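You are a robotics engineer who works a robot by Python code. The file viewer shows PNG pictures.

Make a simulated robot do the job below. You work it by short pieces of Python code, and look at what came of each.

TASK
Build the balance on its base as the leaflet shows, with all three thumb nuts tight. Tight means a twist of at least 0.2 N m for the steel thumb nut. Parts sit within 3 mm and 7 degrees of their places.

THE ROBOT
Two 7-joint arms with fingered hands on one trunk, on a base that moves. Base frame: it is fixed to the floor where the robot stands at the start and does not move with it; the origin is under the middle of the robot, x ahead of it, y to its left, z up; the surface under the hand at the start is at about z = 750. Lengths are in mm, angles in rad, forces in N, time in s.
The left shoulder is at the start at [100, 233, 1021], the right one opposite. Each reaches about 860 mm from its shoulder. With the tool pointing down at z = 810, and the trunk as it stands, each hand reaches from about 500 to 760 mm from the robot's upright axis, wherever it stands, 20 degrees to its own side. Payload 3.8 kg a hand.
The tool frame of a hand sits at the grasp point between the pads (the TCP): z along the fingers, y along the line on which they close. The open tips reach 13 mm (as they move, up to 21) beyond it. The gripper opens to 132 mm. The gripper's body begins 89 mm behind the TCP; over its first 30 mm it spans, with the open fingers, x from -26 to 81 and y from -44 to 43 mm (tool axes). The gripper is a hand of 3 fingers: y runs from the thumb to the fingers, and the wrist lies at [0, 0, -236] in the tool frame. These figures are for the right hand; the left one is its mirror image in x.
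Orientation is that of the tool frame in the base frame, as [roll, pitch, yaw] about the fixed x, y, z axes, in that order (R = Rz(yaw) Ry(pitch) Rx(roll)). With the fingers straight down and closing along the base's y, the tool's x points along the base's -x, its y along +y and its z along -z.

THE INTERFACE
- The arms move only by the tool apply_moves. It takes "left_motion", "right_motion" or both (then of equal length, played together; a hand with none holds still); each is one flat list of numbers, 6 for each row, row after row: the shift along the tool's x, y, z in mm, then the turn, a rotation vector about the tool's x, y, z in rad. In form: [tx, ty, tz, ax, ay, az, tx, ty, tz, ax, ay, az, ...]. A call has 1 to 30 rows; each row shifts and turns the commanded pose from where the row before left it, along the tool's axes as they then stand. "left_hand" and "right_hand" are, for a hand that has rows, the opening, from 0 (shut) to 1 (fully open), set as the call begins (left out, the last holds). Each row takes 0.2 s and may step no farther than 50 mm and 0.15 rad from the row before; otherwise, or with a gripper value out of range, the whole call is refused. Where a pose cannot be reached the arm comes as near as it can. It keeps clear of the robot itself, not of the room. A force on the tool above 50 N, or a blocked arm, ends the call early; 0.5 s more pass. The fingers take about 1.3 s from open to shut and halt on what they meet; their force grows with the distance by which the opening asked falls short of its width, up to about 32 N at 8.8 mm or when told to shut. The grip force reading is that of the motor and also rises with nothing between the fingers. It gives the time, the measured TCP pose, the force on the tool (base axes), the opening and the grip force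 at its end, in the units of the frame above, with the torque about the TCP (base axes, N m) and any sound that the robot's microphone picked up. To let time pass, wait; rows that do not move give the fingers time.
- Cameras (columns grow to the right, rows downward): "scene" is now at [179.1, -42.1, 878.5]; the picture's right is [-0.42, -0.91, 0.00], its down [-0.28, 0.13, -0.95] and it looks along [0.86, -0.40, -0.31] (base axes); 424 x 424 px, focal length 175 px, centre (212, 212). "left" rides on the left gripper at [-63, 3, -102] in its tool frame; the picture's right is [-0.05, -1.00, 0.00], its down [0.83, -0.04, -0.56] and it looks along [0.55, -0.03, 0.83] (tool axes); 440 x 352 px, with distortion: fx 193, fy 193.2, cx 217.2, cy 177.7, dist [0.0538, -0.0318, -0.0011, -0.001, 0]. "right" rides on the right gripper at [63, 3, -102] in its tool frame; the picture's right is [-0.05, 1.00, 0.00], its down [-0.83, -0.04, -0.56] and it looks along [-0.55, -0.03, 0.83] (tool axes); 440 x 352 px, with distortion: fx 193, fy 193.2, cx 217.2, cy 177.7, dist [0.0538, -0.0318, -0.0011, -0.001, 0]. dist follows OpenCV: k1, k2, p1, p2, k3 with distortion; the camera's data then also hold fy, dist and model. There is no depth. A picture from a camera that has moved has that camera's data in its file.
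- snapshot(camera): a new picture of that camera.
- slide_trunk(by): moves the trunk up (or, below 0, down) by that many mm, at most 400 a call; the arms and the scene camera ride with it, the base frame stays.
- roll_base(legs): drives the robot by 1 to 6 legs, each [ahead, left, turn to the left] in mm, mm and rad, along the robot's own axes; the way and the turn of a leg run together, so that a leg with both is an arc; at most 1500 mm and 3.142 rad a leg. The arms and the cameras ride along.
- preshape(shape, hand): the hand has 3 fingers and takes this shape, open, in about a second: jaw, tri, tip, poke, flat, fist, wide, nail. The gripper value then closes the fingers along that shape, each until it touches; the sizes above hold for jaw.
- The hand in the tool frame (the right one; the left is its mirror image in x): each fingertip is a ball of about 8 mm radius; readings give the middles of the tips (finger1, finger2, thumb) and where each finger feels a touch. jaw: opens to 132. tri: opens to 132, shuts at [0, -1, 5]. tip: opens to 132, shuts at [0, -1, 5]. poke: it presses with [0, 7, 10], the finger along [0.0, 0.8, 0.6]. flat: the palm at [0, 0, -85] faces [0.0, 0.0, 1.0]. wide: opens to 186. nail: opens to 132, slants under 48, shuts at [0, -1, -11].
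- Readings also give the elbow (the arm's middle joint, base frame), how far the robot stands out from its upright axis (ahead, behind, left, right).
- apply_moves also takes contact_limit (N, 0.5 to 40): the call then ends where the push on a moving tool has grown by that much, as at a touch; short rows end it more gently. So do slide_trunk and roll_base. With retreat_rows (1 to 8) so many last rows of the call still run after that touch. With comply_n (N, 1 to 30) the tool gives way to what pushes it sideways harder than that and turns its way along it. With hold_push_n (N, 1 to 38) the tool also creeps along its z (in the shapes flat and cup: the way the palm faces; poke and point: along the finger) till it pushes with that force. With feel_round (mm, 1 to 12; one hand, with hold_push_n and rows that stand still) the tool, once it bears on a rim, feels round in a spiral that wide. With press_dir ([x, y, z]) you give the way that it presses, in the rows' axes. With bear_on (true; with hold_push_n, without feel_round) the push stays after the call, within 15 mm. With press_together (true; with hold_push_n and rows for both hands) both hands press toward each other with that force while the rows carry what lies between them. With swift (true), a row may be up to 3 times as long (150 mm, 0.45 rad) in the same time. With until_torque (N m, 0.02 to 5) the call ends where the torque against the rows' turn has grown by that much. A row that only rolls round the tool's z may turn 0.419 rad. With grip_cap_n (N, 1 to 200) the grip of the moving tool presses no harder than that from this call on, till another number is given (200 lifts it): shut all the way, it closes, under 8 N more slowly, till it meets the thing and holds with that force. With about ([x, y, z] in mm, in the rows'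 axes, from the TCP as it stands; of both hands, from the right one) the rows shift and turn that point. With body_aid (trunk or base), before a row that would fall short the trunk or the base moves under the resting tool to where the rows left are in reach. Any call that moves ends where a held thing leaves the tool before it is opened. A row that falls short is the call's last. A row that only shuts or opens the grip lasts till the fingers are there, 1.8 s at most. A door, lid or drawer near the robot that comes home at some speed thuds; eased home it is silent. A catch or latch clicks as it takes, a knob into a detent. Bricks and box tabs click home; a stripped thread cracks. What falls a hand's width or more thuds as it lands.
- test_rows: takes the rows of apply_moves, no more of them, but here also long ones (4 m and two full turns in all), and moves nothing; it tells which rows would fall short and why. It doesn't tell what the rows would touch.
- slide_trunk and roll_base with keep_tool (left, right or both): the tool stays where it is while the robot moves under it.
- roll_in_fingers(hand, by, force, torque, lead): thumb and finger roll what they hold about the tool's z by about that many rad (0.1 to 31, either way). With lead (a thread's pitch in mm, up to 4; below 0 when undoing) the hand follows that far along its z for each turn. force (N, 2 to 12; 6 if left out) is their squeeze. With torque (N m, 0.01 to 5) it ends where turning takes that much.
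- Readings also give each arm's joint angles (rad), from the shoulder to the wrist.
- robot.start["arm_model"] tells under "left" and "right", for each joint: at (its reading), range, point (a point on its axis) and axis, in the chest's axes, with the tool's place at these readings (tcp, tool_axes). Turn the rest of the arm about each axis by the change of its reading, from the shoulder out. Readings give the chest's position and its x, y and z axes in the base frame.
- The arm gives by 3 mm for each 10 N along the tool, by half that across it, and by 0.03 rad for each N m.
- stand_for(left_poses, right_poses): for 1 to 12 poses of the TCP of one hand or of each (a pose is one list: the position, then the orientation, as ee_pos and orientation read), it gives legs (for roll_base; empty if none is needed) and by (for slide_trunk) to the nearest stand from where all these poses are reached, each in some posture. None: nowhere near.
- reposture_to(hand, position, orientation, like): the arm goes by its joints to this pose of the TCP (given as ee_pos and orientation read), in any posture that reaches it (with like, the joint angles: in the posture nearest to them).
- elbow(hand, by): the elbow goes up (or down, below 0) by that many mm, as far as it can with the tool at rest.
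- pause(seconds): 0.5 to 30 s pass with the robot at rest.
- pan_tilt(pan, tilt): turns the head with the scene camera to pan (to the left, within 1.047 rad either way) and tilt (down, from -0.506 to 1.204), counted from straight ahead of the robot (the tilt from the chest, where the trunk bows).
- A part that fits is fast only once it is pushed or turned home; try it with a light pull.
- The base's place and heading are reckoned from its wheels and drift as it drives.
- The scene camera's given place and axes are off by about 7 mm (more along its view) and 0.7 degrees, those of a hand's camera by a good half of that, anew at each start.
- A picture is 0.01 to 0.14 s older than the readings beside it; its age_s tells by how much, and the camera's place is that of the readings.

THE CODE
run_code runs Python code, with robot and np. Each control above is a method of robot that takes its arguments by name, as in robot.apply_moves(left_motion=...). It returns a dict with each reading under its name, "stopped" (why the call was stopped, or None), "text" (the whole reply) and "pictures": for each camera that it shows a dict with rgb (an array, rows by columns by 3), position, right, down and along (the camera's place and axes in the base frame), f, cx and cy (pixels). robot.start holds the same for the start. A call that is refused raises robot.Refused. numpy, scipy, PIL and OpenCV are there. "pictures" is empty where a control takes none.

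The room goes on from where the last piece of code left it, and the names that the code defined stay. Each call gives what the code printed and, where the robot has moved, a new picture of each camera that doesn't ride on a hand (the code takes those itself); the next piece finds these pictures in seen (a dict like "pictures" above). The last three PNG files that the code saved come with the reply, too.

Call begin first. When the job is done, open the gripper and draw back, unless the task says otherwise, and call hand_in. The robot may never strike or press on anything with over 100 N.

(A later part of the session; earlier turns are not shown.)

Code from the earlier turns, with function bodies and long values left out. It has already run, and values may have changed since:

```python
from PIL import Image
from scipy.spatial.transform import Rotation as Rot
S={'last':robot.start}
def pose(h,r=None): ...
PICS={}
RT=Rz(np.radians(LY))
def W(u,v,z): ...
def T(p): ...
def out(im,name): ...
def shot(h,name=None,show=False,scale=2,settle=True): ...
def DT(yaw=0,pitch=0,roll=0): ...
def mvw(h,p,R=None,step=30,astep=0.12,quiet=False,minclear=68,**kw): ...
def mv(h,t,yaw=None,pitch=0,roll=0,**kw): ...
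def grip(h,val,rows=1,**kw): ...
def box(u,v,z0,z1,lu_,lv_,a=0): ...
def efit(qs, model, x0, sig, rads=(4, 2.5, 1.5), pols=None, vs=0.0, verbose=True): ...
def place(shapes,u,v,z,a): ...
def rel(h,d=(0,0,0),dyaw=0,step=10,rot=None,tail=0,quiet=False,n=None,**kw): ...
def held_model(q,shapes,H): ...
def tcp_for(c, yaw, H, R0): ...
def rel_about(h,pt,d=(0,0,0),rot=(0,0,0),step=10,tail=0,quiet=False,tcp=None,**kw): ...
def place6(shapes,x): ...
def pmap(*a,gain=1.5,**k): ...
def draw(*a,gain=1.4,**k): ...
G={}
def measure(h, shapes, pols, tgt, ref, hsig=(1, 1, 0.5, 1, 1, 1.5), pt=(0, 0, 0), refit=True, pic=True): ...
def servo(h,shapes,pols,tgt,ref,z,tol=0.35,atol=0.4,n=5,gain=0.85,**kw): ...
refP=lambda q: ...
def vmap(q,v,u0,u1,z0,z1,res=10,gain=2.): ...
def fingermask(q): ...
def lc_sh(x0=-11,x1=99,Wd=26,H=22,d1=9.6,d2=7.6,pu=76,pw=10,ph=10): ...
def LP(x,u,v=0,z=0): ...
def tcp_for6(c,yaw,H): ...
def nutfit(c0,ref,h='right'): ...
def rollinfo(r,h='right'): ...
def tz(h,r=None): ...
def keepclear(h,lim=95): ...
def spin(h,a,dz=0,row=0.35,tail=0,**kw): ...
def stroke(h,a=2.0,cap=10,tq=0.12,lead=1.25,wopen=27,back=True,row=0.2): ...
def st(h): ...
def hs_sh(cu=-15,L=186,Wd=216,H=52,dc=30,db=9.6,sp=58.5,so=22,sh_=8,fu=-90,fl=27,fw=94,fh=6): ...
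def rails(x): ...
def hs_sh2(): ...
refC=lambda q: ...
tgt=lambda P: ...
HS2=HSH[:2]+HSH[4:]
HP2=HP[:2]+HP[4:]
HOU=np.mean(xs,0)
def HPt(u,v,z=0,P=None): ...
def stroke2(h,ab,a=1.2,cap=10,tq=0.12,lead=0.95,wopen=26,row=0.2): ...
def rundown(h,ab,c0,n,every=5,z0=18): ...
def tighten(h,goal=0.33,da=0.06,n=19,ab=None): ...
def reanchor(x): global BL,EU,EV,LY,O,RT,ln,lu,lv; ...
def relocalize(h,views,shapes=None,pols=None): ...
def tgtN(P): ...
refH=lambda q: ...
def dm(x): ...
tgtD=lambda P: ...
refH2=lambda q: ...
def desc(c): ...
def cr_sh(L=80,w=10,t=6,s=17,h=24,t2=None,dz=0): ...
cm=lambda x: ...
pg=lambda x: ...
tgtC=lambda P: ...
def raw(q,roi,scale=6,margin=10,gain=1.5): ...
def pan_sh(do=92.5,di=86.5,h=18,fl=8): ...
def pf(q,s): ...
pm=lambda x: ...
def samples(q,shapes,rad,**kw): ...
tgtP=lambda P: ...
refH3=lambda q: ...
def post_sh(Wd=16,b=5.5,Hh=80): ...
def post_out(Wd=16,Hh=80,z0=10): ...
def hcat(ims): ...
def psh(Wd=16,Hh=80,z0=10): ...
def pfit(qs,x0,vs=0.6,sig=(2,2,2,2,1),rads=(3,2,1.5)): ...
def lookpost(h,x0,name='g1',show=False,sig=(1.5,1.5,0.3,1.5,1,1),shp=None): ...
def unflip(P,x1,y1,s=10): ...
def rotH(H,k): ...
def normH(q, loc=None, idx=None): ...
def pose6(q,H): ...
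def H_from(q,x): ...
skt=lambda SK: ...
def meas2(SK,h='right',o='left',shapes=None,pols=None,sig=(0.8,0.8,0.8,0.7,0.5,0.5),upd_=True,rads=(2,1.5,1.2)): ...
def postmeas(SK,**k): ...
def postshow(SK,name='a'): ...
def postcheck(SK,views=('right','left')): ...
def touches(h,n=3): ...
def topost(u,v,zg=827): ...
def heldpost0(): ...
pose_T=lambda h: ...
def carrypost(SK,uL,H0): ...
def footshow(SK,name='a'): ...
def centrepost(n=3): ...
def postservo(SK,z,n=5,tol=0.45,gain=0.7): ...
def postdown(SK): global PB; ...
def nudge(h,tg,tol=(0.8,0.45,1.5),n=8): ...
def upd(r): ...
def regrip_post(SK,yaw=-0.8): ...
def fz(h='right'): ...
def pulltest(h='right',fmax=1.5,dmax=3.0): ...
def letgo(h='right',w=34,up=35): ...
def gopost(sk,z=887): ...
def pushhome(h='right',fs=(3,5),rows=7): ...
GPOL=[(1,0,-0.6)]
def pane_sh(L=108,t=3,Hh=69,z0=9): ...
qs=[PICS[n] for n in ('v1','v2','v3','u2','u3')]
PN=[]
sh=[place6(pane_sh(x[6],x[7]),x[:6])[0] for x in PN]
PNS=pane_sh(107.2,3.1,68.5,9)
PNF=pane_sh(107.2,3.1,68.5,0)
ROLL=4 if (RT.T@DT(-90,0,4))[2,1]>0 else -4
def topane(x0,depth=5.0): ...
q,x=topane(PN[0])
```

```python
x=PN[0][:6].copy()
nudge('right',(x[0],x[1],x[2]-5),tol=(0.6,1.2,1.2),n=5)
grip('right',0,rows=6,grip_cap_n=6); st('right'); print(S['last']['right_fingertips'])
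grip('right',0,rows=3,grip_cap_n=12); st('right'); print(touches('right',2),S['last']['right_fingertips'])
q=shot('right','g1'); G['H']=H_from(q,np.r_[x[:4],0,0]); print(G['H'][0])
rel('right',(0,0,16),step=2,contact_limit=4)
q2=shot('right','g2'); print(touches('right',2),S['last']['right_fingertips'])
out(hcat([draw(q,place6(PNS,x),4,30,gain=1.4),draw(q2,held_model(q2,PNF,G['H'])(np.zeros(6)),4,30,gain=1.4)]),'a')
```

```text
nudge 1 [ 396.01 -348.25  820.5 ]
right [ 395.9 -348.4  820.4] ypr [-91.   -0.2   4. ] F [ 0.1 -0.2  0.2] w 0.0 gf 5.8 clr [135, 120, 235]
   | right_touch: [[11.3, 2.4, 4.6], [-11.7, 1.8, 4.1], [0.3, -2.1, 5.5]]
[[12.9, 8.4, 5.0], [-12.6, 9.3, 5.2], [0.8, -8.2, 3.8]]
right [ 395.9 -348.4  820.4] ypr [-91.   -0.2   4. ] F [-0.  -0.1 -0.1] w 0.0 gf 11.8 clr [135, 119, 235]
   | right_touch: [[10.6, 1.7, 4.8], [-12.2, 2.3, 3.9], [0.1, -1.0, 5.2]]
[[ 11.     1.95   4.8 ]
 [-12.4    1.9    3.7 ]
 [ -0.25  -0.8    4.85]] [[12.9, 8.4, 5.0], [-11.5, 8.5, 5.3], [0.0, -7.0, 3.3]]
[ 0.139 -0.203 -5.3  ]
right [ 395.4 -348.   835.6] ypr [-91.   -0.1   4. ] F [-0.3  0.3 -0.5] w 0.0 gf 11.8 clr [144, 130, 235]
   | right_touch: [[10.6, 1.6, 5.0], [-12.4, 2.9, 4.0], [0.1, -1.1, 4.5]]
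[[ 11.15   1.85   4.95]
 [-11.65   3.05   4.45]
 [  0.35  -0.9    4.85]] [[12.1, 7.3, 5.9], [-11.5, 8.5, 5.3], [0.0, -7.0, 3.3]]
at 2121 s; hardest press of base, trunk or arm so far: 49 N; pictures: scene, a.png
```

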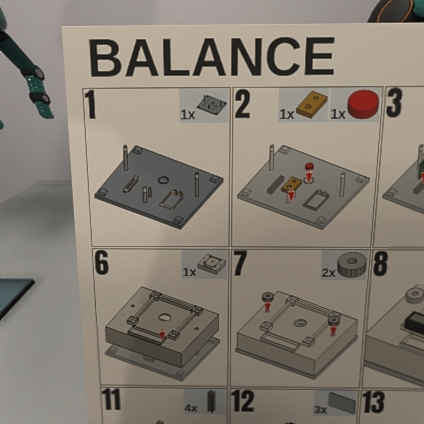

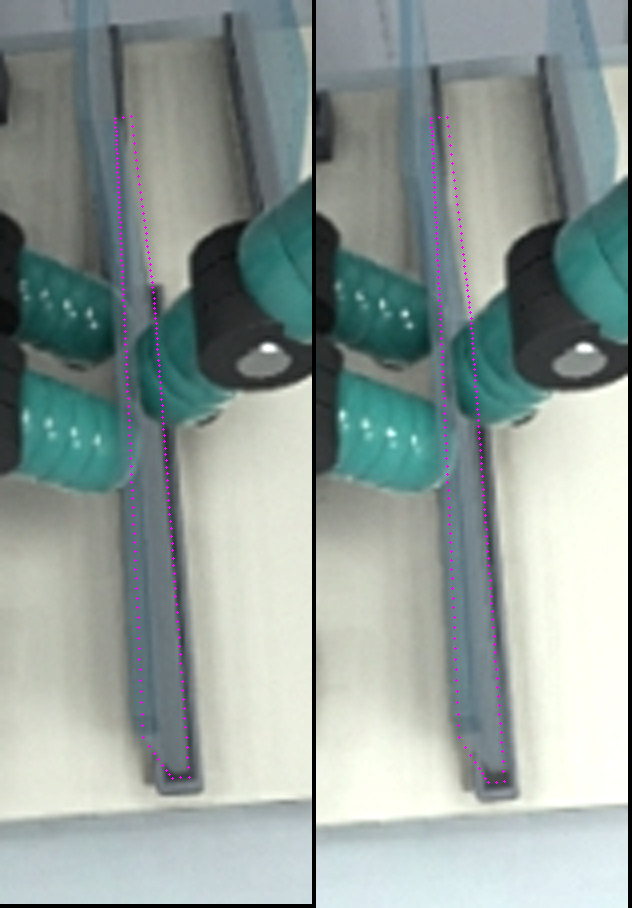

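```python
def panecarry(tgtc,tyaw):
    t=pose_T('right'); mv('right',(t[0],t[1],930),step=14,contact_limit=5,quiet=True)
    p,R=tcp_for(tgtc,tyaw,G['H'],pose('right')[1])
    mvw('right',W(345,-250,T(p)[2]),R,step=16,astep=0.08,quiet=True)
    mvw('right',p,R,step=14)
def PTGT(side):  # top centre of the seated pane, yaw
    return {'R':(HPt(0,-58,78.5),HOU[3]+90),'L':(HPt(0,58,78.5),HOU[3]+90),'B':(HPt(58,0,78.5),HOU[3])}[side]
c,ty=PTGT('R')
panecarry(c+[0,0,70+22],ty)
mv('left',(329,120,950),90,-35,quiet=True); mv('left',(329,40,935),90,-40,step=15,contact_limit=3)
q=shot('right','g1',show=True); ql=shot('left','o1',show=True)
sh=held_model(q,PNF,G['H'])(np.zeros(6))
out(hcat([draw(q,sh,4,20,gain=1.3),draw(ql,sh,5,20,gain=1.3)]),'a')
```

```text
right [ 329.4 -125.5  981.9] ypr [-0.9 -0.5  3.9] F [0.7 0.4 0.1] w 0.0 gf 12.2 clr [166, 183, 194]
   | right_touch: [[11.0, 1.9, 5.3], [-12.0, 2.0, 3.7], [-0.1, -1.6, 5.6]]
left [330.   38.8 937.7] ypr [ 89.8 -40.3  -0.4] F [-0.1 -0.   0.3] w 80.6 gf 0.1 clr [321, 287, 207]
at 2140 s; hardest press of base, trunk or arm so far: 49 N; pictures: scene, g1.png, o1.png, a.png
```

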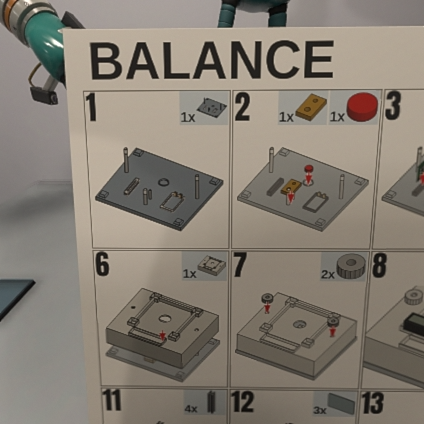

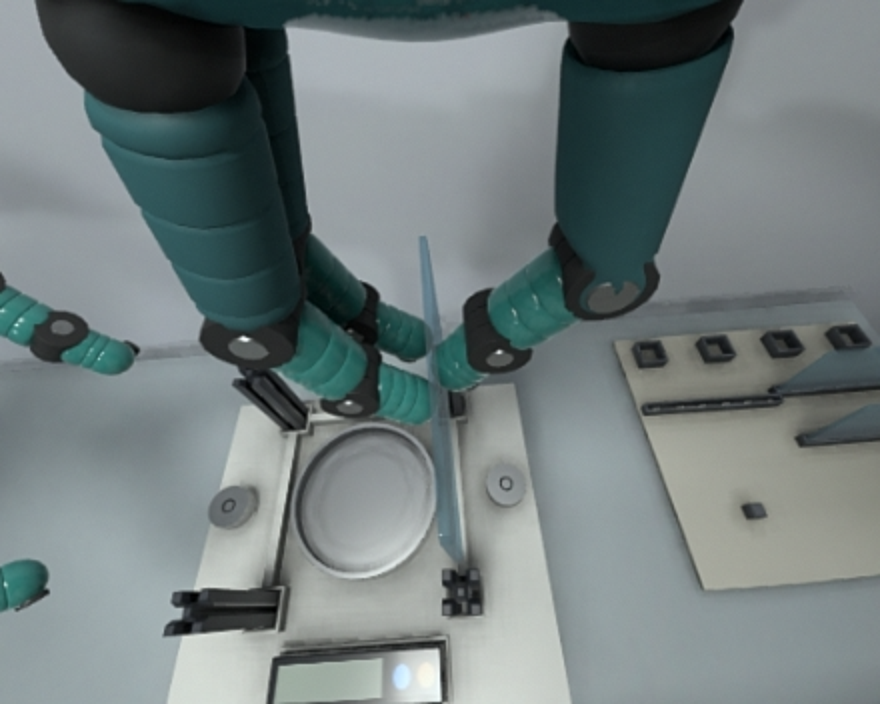

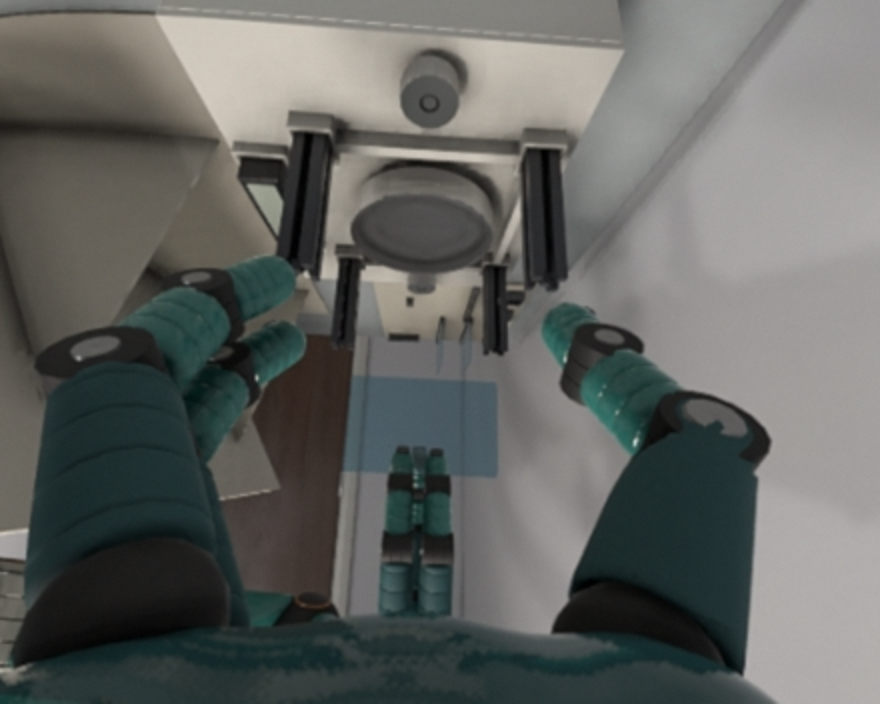

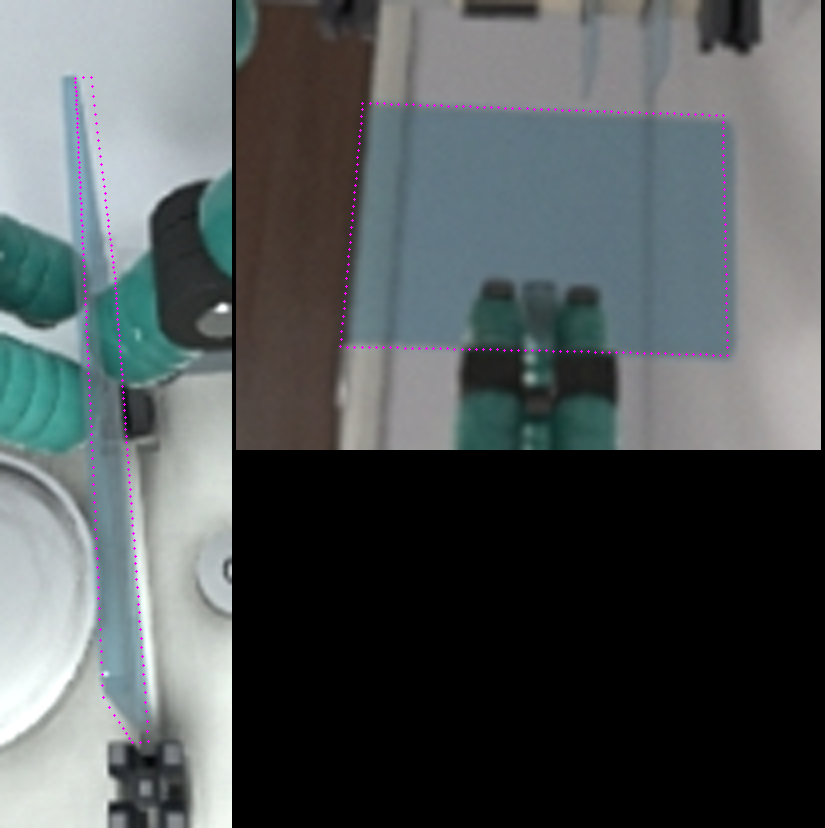

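```python
POSTS=[box(a,b,10,80,15.8,15.8) for a in(-58,58) for b in(-58,58)]
REFS=[HS2[0]]+POSTS; REFP=[HP2[0]]+[(1,1,1)]*4
def normP(q,loc):
    P=efit([q],lambda x:place(REFS,*x),HOU,[1.5,1.5,1.5,0.2],rads=(3,2,1.2),pols=REFP,verbose=False)
    q2=dict(q); a=HPt(*loc)-HPt(*loc,P); q2['position']=q['position']+RT@a; q2['shift']=a; return q2
def panemeas(side,sig=(0.6,0.6,0.5,0.7,0.5,0.7),upd_=True,rads=(2.5,1.5,1.2),shapes=None):
    loc={'R':(0,-58,80),'L':(0,58,80),'B':(58,0,80)}[side]
    q=shot('right','g1'); ql=shot('left','o1',settle=False); qn=normP(q,loc); qln=normP(ql,loc)
    x0=pose6(q,G['H']); x0[:3]+=qn['shift']
    x=efit([qn,qln],lambda x:place6(shapes or PNF,x),x0,sig,rads=rads,pols=GPOL,verbose=False)
    xs=x.copy(); xs[:3]-=qn['shift']
    if upd_: G['H']=H_from(q,xs)
    G.update(q=q,qn=qn,qln=qln,x=x,xs=xs)
    bot=place6([np.array([[0,0,-68.5]])],x)[0][0]; c,ty=PTGT(side); e=bot-(c-[0,0,68.5]); ea=(x[3]-ty+90)%180-90; G['bot']=bot-qn['shift']
    print('  edge err',e.round(2),'yaw %.1f'%ea,'tilt',x[4:].round(1),'held',G['H'][0].round(1),'shifts',qn['shift'].round(1),qln['shift'].round(1),'F',(RT.T@np.array(S['last']['right_mean force'])).round(1)); return e,ea,x
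def paneshow(name='a'):
    sh=place6(PNF,G['x']); ps=place(POSTS,*HOU)
    out(hcat([draw(G['qn'],sh+ps,4,24,gain=1.3,roi=sh[0]),draw(G['qln'],sh+ps,6,24,gain=1.3,roi=sh[0])]),name)
def paneservo(side,z,n=5,tol=0.6,gain=0.8,**k):
    for i in range(n):
        e,ea,x=panemeas(side,**k)
        nz=Rot.from_euler('xyz',[x[4],x[5],x[3]],degrees=True).as_matrix()[:,2]; rv=np.degrees(np.cross(nz,[0,0,1]))
        if np.hypot(*e[:2])<tol and abs(ea)<0.5 and abs(e[2]-z)<1.5 and np.linalg.norm(rv)<0.7: break
        rot=np.r_[rv[:2]*0.8 if np.linalg.norm(rv)>0.5 else [0,0],-ea*0.85 if abs(ea)>0.35 else 0]
        if i<n-1: rel_about('right',G['bot'],(-e[0]*gain,-e[1]*gain,z-e[2]),rot,step=4,quiet=True,tcp=G['q']['tcp'],contact_limit=2.5)
    return e
panemeas('R',sig=(1.5,1.5,1,2,1,2),rads=(4,2.5,1.5)); paneshow('b')
e=paneservo('R',74); paneshow()
```

```text
edge err [ 4.25  0.46 92.38] yaw 1.4 tilt [-0.6  0.9] held [-0.9  1.2 -5.2] shifts [1.  0.5 1.5] [ 0.4 -0.4  1.1] F [ 0.1  0.1 -0.2]
  edge err [ 4.37  0.45 92.32] yaw 1.4 tilt [-0.6  0.9] held [-0.9  1.2 -5.2] shifts [1.  0.5 1.5] [ 0.3 -0.4  1.1] F [-0.6 -0.3 -0.7]
  edge err [-0.25 -0.06 73.53] yaw 0.3 tilt [0.  0.4] held [-0.8  1.3 -5.2] shifts [0.2 0.5 0.7] [ 0.3 -0.4  1.2] F [ 0.  -0.2 -0.4]
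at 2143 s; hardest press of base, trunk or arm so far: 49 N; pictures: scene, b.png, a.png
```

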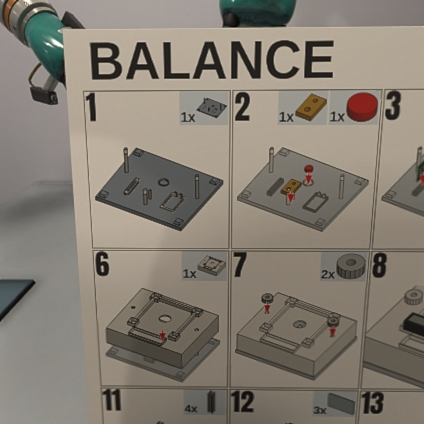

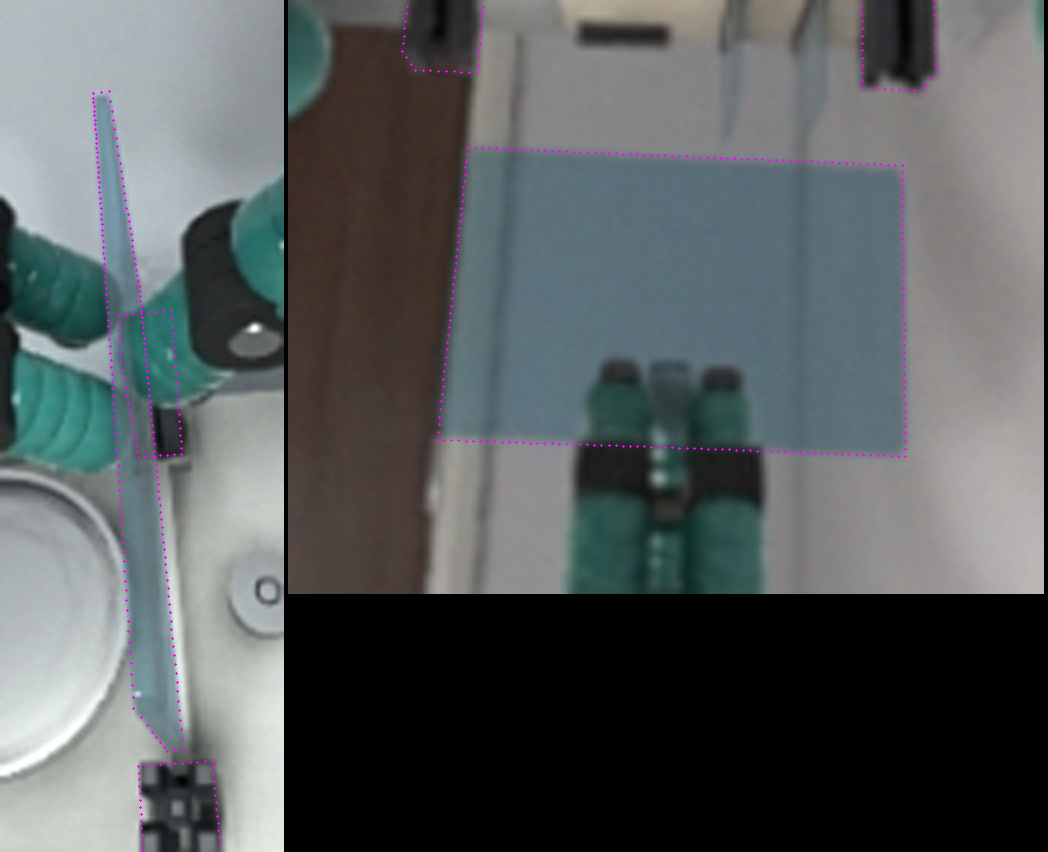

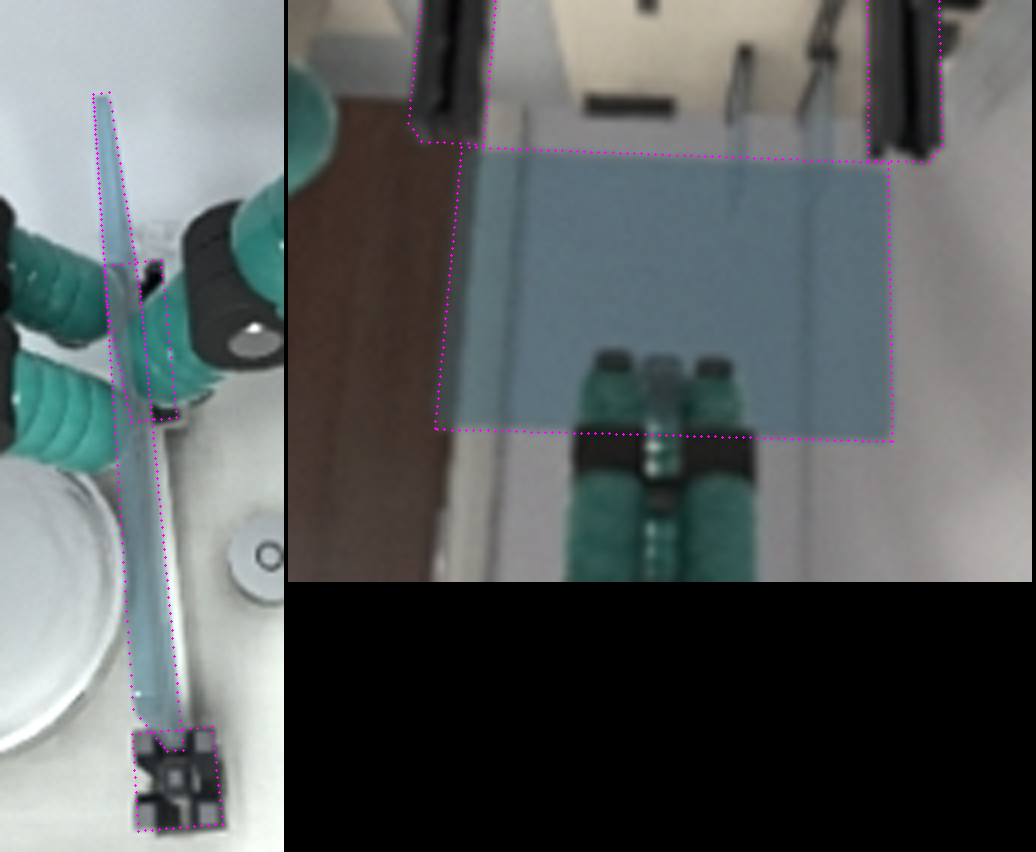

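```python
rel('right',(0,0,-20),step=1.2,contact_limit=2.2)
e,ea,x=panemeas('R',upd_=False); paneshow()
```

```text
right [ 326.8 -126.4  942.8] ypr [-2.  -1.   4.3] F [-0.1 -0.  -0.6] w 0.0 gf 12.1 clr [149, 162, 182]
   | right_touch: [[11.2, 1.9, 5.0], [-12.5, 2.4, 4.0], [0.7, -0.6, 4.5]]
  edge err [-0.72 -0.08 53.03] yaw 0.4 tilt [0.1 0.4] held [-0.8  1.3 -5.2] shifts [0.5 0.4 0.9] [ 0.3 -0.4  1.1] F [0.3 0.1 0.2]
at 2148 s; hardest press of base, trunk or arm so far: 49 N; pictures: scene, a.png
```

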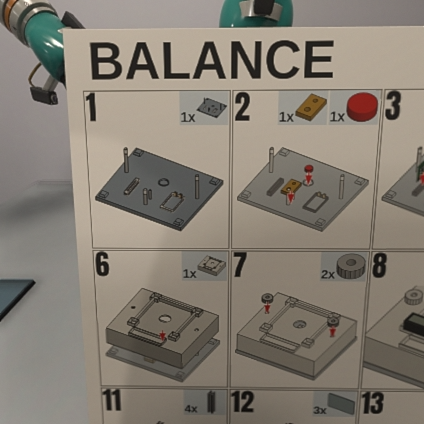

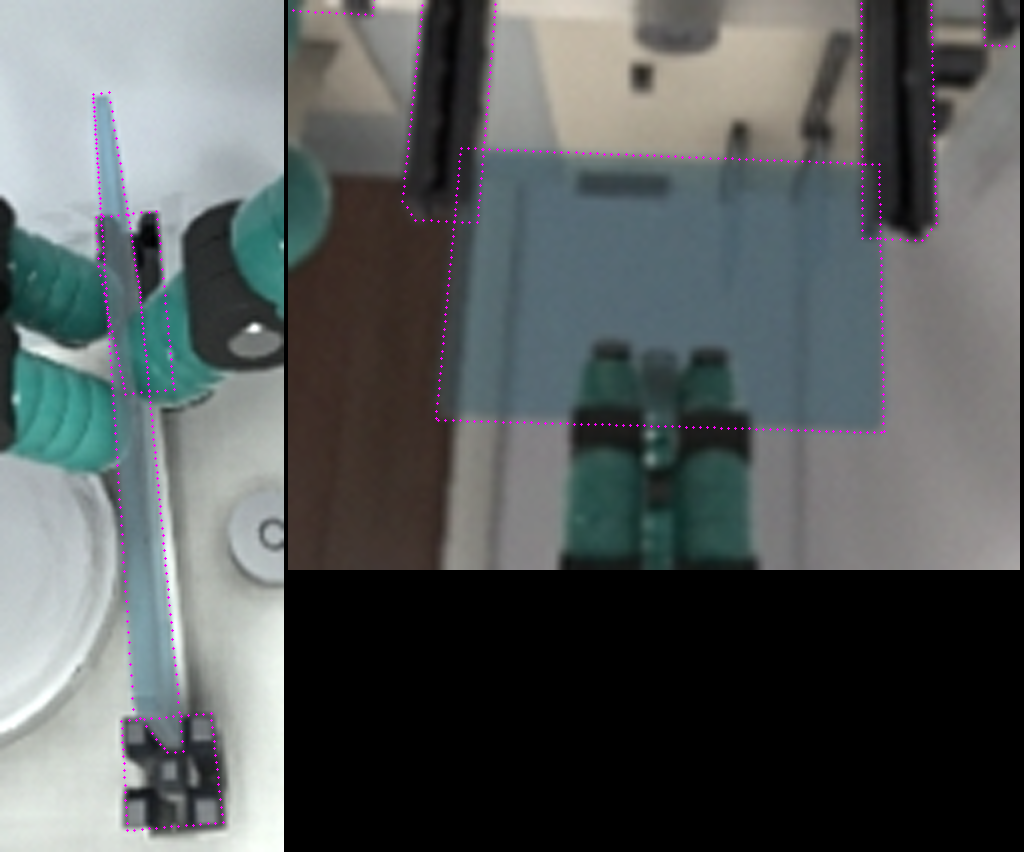

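```python
def panedown(side,e):
    for i in range(6):
        if e[2]<1.0: break
        dz=-min(e[2]+2.5,25) if e[2]<22 else -min(25,e[2]-6)
        r=rel('right',(-e[0]*0.5,-e[1]*0.5,dz),step=1.5 if e[2]>22 else 0.9,contact_limit=2.5)
        e,ea,x=panemeas(side,upd_=False,sig=(0.5,0.5,0.4,0.5,0.4,0.5))
        if r['stopped'] and e[2]>2.5 and i>3: break
    return e
e=panedown('R',e)
if e[2]<2.5:
    print(pushhome(fs=(3,5))); e,ea,x=panemeas('R',upd_=False,sig=(0.5,0.5,0.8,0.5,0.4,0.5))
paneshow()
```

```text
right [ 325.1 -124.7  918.1] ypr [-2.  -1.   4.4] F [ 2.3 -1.2  0.2] w 0.0 gf 12.2 clr [138, 149, 180]
   | right_touch: [[11.5, 1.7, 5.0], [-12.2, 2.7, 4.0], [-0.4, -1.5, 4.8]]
  edge err [-1.28  0.52 28.47] yaw 0.3 tilt [0.  0.5] held [-0.8  1.3 -5.2] shifts [0.9 0.1 1.6] [ 0.5 -0.5  1.1] F [1.4 0.1 0.3]
right [ 326.  -125.9  895.1] ypr [-2.  -1.   4.4] F [-0.3 -0.5 -0.5] w 0.0 gf 11.8 clr [127, 137, 181]
   | right_touch: [[10.5, 1.6, 4.6], [-11.8, 3.8, 4.2], [0.6, -0.6, 5.6]]
  edge err [-0.33  0.3   5.17] yaw 0.4 tilt [0.  0.2] held [-0.8  1.3 -5.2] shifts [0.3 0.  0.8] [ 0.5 -0.4  1.1] F [-0.1 -0.1 -0.1]
right [ 325.9 -126.1  889.1] ypr [-2.  -1.   4.4] F [-0.5  0.2  1.4] w 0.0 gf 11.8 clr [125, 135, 181]
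   | right_touch: [[11.6, 1.9, 4.7], [-11.9, 2.6, 3.9], [0.6, -0.9, 5.1]]
  edge err [-0.1  0.3 -0.5] yaw 0.5 tilt [0.  0.2] held [-0.8  1.3 -5.2] shifts [1.  0.1 2. ] [ 0.5 -0.4  1.1] F [0.1 0.1 2. ]
right [ 325.8 -126.2  889. ] ypr [-2.  -1.   4.4] F [ 0.3 -0.1  2.5] w 0.0 gf 11.6 clr [125, 135, 181]
   | right_touch: [[11.1, 1.7, 6.2], [-12.5, 2.0, 5.2], [-0.1, -0.8, 4.7]]
[ 0.37 -0.13  2.71]
right [ 325.9 -126.   888.7] ypr [-2.  -1.   4.5] F [-0.1 -0.3  4.4] w 0.0 gf 11.7 clr [124, 134, 181]
   | right_touch: [[10.8, 1.6, 4.5], [-12.2, 2.2, 4.3], [-0.1, -1.2, 4.3]]
[-0.15 -0.25  4.48]
False
  edge err [-0.02  0.28 -0.91] yaw 0.4 tilt [-0.   0.2] held [-0.8  1.3 -5.2] shifts [1.1 0.  2. ] [ 0.5 -0.5  1.2] F [ 0.1 -0.2  5. ]
at 2163 s; hardest press of base, trunk or arm so far: 49 N; pictures: scene, a.png
```

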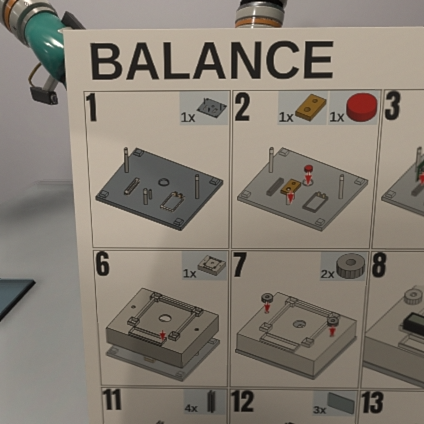

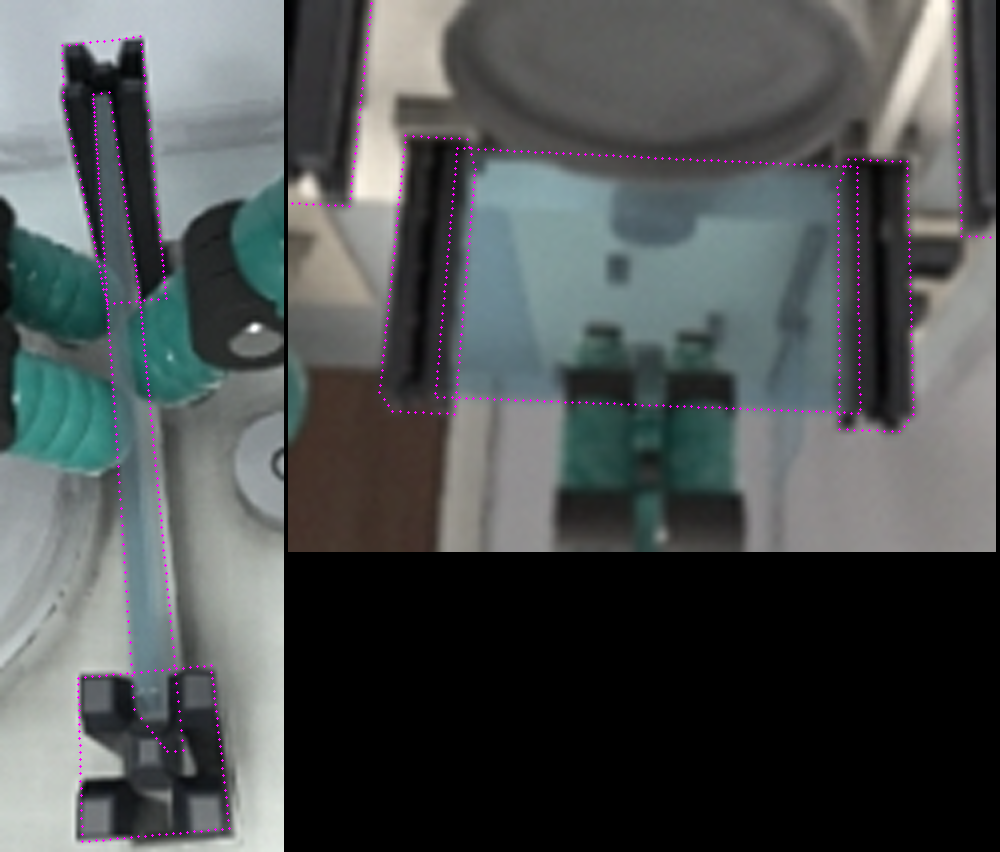

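```python
grip('right',22/132,rows=4); st('right'); rel('right',(0,0,45),step=6,contact_limit=2.5,quiet=True)
def panepick(x):
    x=np.array(x[:6]); grip('right',22/132,rows=2)
    mv('right',(x[0],x[1],900),-90+x[3],0,ROLL,step=22,quiet=True)
    mv('right',(x[0],x[1],846),-90+x[3],0,ROLL,step=10,contact_limit=2.5,quiet=True)
    t=pose_T('right'); rel('right',(x[0]-t[0],x[1]-t[1],x[2]-5-t[2]),step=3,contact_limit=2)
    nudge('right',(x[0],x[1],x[2]-5),tol=(0.6,1.2,1.2),n=5)
    q0=shot('right','g2')
    grip('right',0,rows=6,grip_cap_n=6); grip('right',0,rows=3,grip_cap_n=12); st('right')
    q=shot('right','g1'); G['H']=H_from(q,np.r_[x[:4],0,0]); print(G['H'][0])
    rel('right',(0,0,16),step=2,contact_limit=4)
    q2=shot('right','m')
    out(hcat([draw(q0,place6(PNS,x),4,30,gain=1.4),draw(q2,held_model(q2,PNF,G['H'])(np.zeros(6)),4,30,gain=1.4)]),'a')
mv('right',(340,-280,940),-45,0,ROLL,quiet=True)
panepick(PN[2])
```

```text
right [ 325.9 -126.   888.8] ypr [-1.8 -0.9  4.4] F [-0.1 -0.   0.4] w 20.8 gf 0.1 clr [124, 134, 181]
right [ 358.3 -462.   818.5] ypr [-90.9   0.1   4. ] F [-1.1 -0.4  0.3] w 20.8 gf 0.1 clr [191, 143, 201]
nudge 2 [ 357.82 -459.86  820.2 ]
right [ 357.9 -459.7  820.2] ypr [-90.9   0.1   4. ] F [0.4 0.1 0.2] w 0.0 gf 12.4 clr [192, 142, 200]
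   | right_touch: [[11.0, 2.8, 5.0], [-11.1, 1.6, 4.4], [0.6, -0.5, 3.8]]
[-0.55   0.304 -5.191]
right [ 356.7 -458.9  834.8] ypr [-90.9   0.1   4. ] F [ 0.2 -0.6  0.5] w 0.0 gf 11.7 clr [197, 149, 200]
   | right_touch: [[10.5, 2.0, 4.9], [-11.8, 2.1, 4.8], [0.4, -1.2, 4.0]]
at 2186 s; hardest press of base, trunk or arm so far: 49 N; pictures: scene, a.png
```

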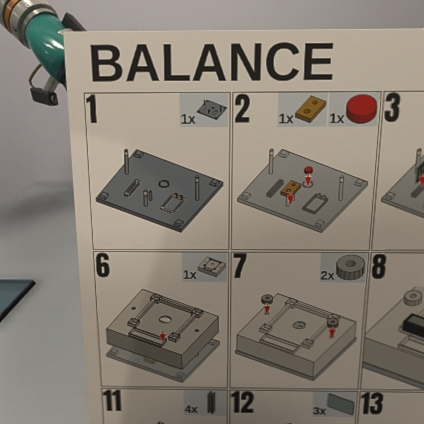

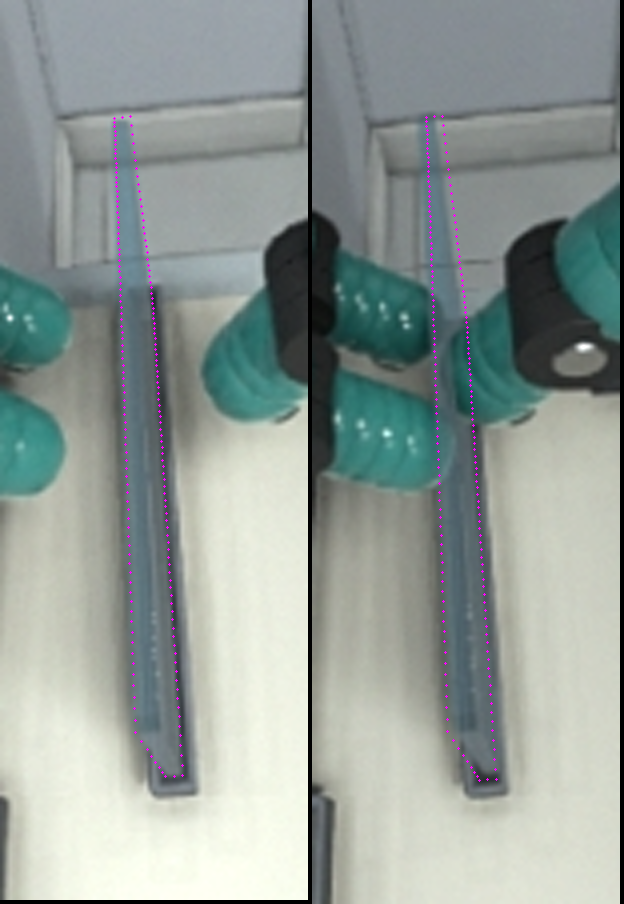

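```python
mv('left',(310,120,950),110,-35,quiet=True); mv('left',(295,55,935),135,-38,step=15,contact_limit=3)
c,ty=PTGT('B')
panecarry(c+[0,0,70+22],ty)
panemeas('B',sig=(1.5,1.5,1,2,1,2),rads=(4,2.5,1.5)); panemeas('B'); paneshow('b')
Image.fromarray(PICS['o1']['rgb']).resize((880,704),Image.BICUBIC).save('o1.png')
```

```text
left [295.1  55.3 933.9] ypr [135.  -37.7  -0.4] F [0.3 1.1 1. ] w 80.6 gf 0.0 clr [329, 199, 146]
right [386.  -65.9 983.4] ypr [-90.9   0.1   3.9] F [-0.5  0.2 -0.2] w 0.0 gf 12.1 clr [167, 187, 241]
   | right_touch: [[11.5, 2.2, 5.4], [-11.8, 2.5, 4.5], [0.0, -1.6, 3.8]]
  edge err [ 0.02  0.03 93.66] yaw 1.0 tilt [-0.5  0.6] held [-1.4  1.  -5.6] shifts [1.5 0.8 0.9] [2.2 0.  0.6] F [ 0.1  0.3 -0.6]
  edge err [-0.02 -0.14 93.63] yaw 1.1 tilt [-0.5  0.6] held [-1.3  1.  -5.6] shifts [1.4 1.4 1.3] [ 2.2 -0.   0.6] F [-0.  -0.1 -0.1]
at 2203 s; hardest press of base, trunk or arm so far: 49 N; pictures: scene, b.png, o1.png
```

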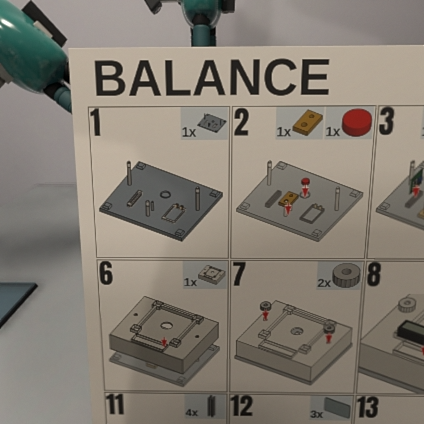

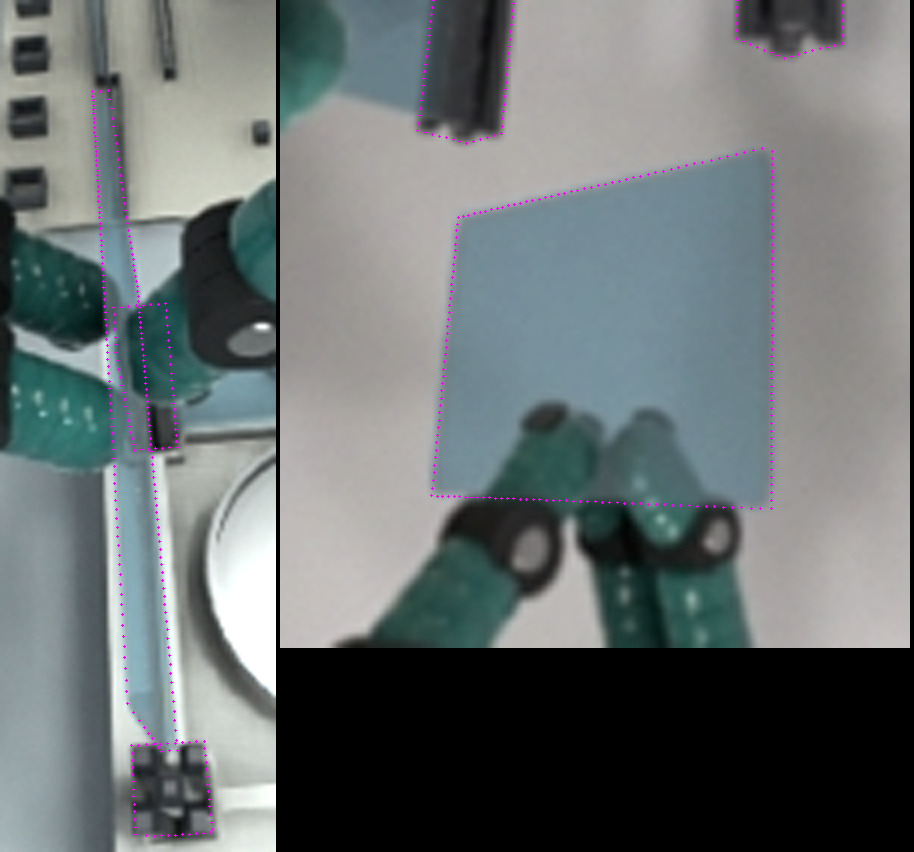

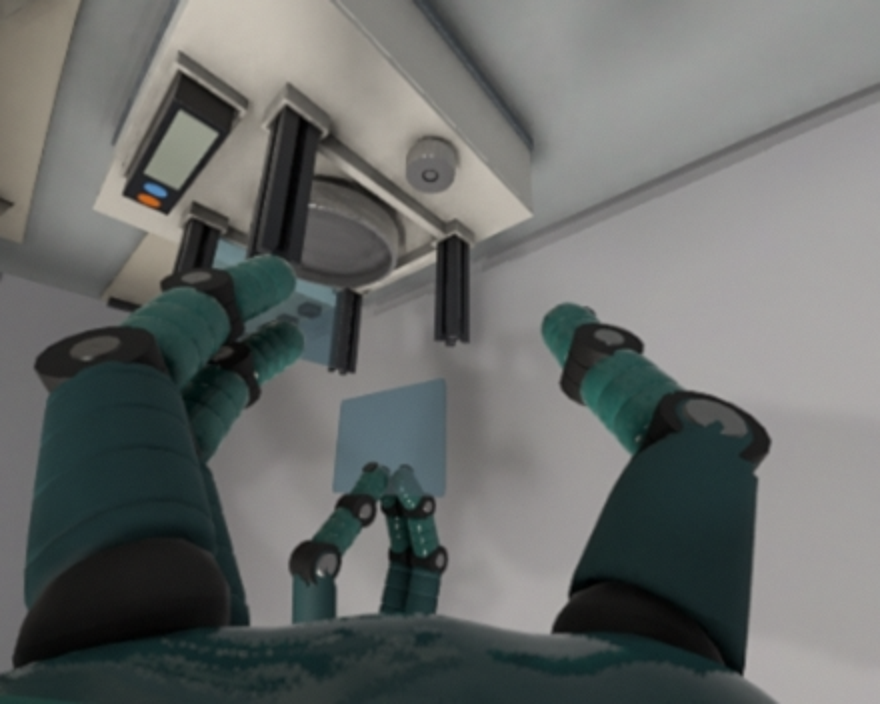

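```python
e=paneservo('B',74)
if np.hypot(*e[:2])<1.0:
    r=rel('right',(0,0,-20),step=1.2,contact_limit=2.2)
    e,ea,x=panemeas('B',upd_=False)
paneshow()
```

```text
edge err [ 0.02 -0.18 93.67] yaw 1.0 tilt [-0.5  0.6] held [-1.4  1.  -5.7] shifts [1.4 1.4 1.3] [2.2 0.  0.6] F [-0.4  0.5 -0.5]
  edge err [ 0.17  0.14 75.74] yaw 0.6 tilt [-0.1  0.1] held [-1.4  1.1 -5.6] shifts [1.5 0.9 1. ] [ 2.1 -0.1  0.7] F [ 0.2 -0.1 -0.2]
  edge err [ 0.06  0.27 73.63] yaw 0.0 tilt [-0.   0.1] held [-1.3  1.  -5.6] shifts [1.6 0.  1.5] [2.2 0.  0.7] F [0.4 0.1 0.2]
right [385.  -66.6 941.7] ypr [-91.9  -0.6   4.7] F [-0.  -0.3 -0.9] w 0.0 gf 11.9 clr [153, 169, 233]
   | right_touch: [[11.0, 2.5, 5.2], [-11.3, 1.7, 5.1], [0.0, -1.1, 4.1]]
  edge err [ 0.02  0.09 52.58] yaw 0.0 tilt [-0.1  0.1] held [-1.3  1.  -5.6] shifts [1.4 0.  1.3] [ 2.1 -0.1  0.8] F [-0.2  0.1 -0.3]
at 2211 s; hardest press of base, trunk or arm so far: 49 N; pictures: scene, a.png
```

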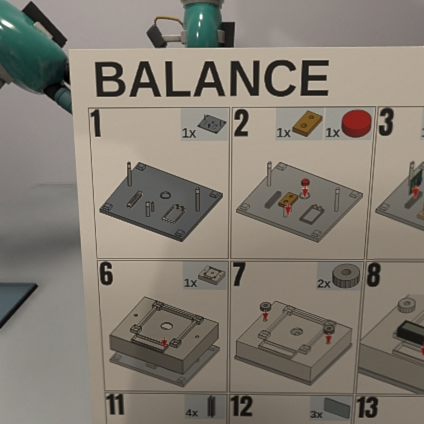

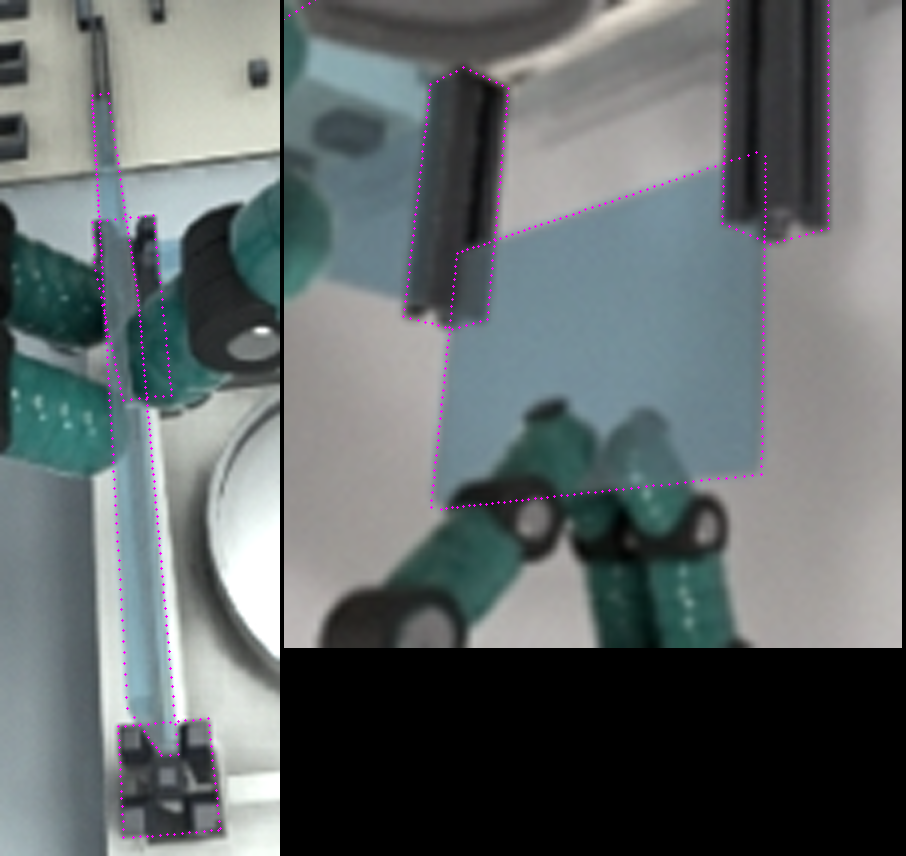

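```python
e=panedown('B',e)
if e[2]<2.5:
    print(pushhome(fs=(4.5,))); e,ea,x=panemeas('B',upd_=False,sig=(0.5,0.5,0.8,0.5,0.4,0.5))
paneshow('b')
if e[2]<1.2:
    grip('right',22/132,rows=4); st('right'); rel('right',(0,0,50),step=6,contact_limit=2.5,quiet=True)
    mv('right',(390,-280,940),-90,0,ROLL,quiet=True)
    panepick(PN[1])
```

```text
right [386.9 -67.5 916.5] ypr [-91.9  -0.6   4.7] F [-0.6 -0.6 -0.2] w 0.0 gf 12.4 clr [141, 156, 231]
   | right_touch: [[11.1, 1.7, 4.3], [-11.8, 1.4, 4.7], [0.3, -0.8, 3.8]]
  edge err [ 0.48  0.18 27.08] yaw -0.1 tilt [-0.  -0.1] held [-1.3  1.  -5.6] shifts [0.6 0.6 1.2] [ 2.1 -0.1  0.7] F [ 0.   0.  -0.1]
right [386.8 -66.  895.4] ypr [-91.9  -0.6   4.7] F [ 0.4 -0.1 -0.3] w 0.0 gf 12.3 clr [130, 144, 229]
   | right_touch: [[11.1, 0.9, 5.0], [-12.3, 2.1, 5.3], [0.0, -0.5, 3.6]]
  edge err [0.54 0.06 4.55] yaw -0.1 tilt [-0.2  0.1] held [-1.3  1.  -5.6] shifts [ 0.7  0.2 -0.1] [ 2.1 -0.1  0.7] F [-0.4 -0.5 -0.5]
right [385.5 -67.  888.9] ypr [-92.   -0.5   4.7] F [-0.8 -0.1  0.9] w 0.0 gf 11.6 clr [128, 142, 229]
   | right_touch: [[10.9, 1.1, 5.0], [-12.0, 1.8, 4.6], [-0.4, -0.6, 4.6]]
  edge err [ 0.06  0.22 -0.38] yaw 0.1 tilt [-0.1  0.1] held [-1.3  1.  -5.6] shifts [1.  0.7 1.2] [ 2.1 -0.1  0.8] F [ 0.4 -0.3  2.5]
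right [385.3 -67.  888.7] ypr [-91.9  -0.5   4.6] F [ 0.  -0.3  3.7] w 0.0 gf 12.4 clr [128, 142, 228]
   | right_touch: [[11.0, 0.2, 5.1], [-12.0, 1.9, 5.6], [-0.3, -0.7, 3.3]]
[-0.08 -0.34  4.24]
False
  edge err [ 0.07  0.25 -0.65] yaw 0.1 tilt [-0.1  0. ] held [-1.3  1.  -5.6] shifts [1.  0.8 1.1] [ 2.1 -0.1  0.8] F [-0.1 -0.4  3.6]
right [385.3 -67.  888.8] ypr [-91.9  -0.6   4.6] F [ 0.2 -0.   0.3] w 21.9 gf 0.0 clr [128, 142, 229]
right [ 402.8 -458.9  822.1] ypr [-90.9  -0.1   3.8] F [0.6 0.1 0.2] w 21.9 gf 0.1 clr [160, 142, 245]
nudge 1 [ 401.52 -461.47  821.3 ]
right [ 401.5 -459.9  820.5] ypr [-91.   -0.1   3.8] F [-0.  -0.1  0.1] w 0.2 gf 12.0 clr [160, 142, 244]
   | right_touch: [[10.2, 1.6, 5.4], [-11.3, 1.1, 5.3], [0.2, -1.9, 4.1]]
[ 0.177  0.777 -5.391]
right [ 401.4 -462.2  834.8] ypr [-90.9  -0.1   3.8] F [-0.4 -0.5 -0.2] w 0.2 gf 12.3 clr [165, 149, 245]
   | right_touch: [[11.8, 1.2, 5.6], [-11.5, 0.8, 5.3], [-0.6, -2.5, 3.7]]
at 2246 s; hardest press of base, trunk or arm so far: 49 N; pictures: scene, b.png, a.png
```

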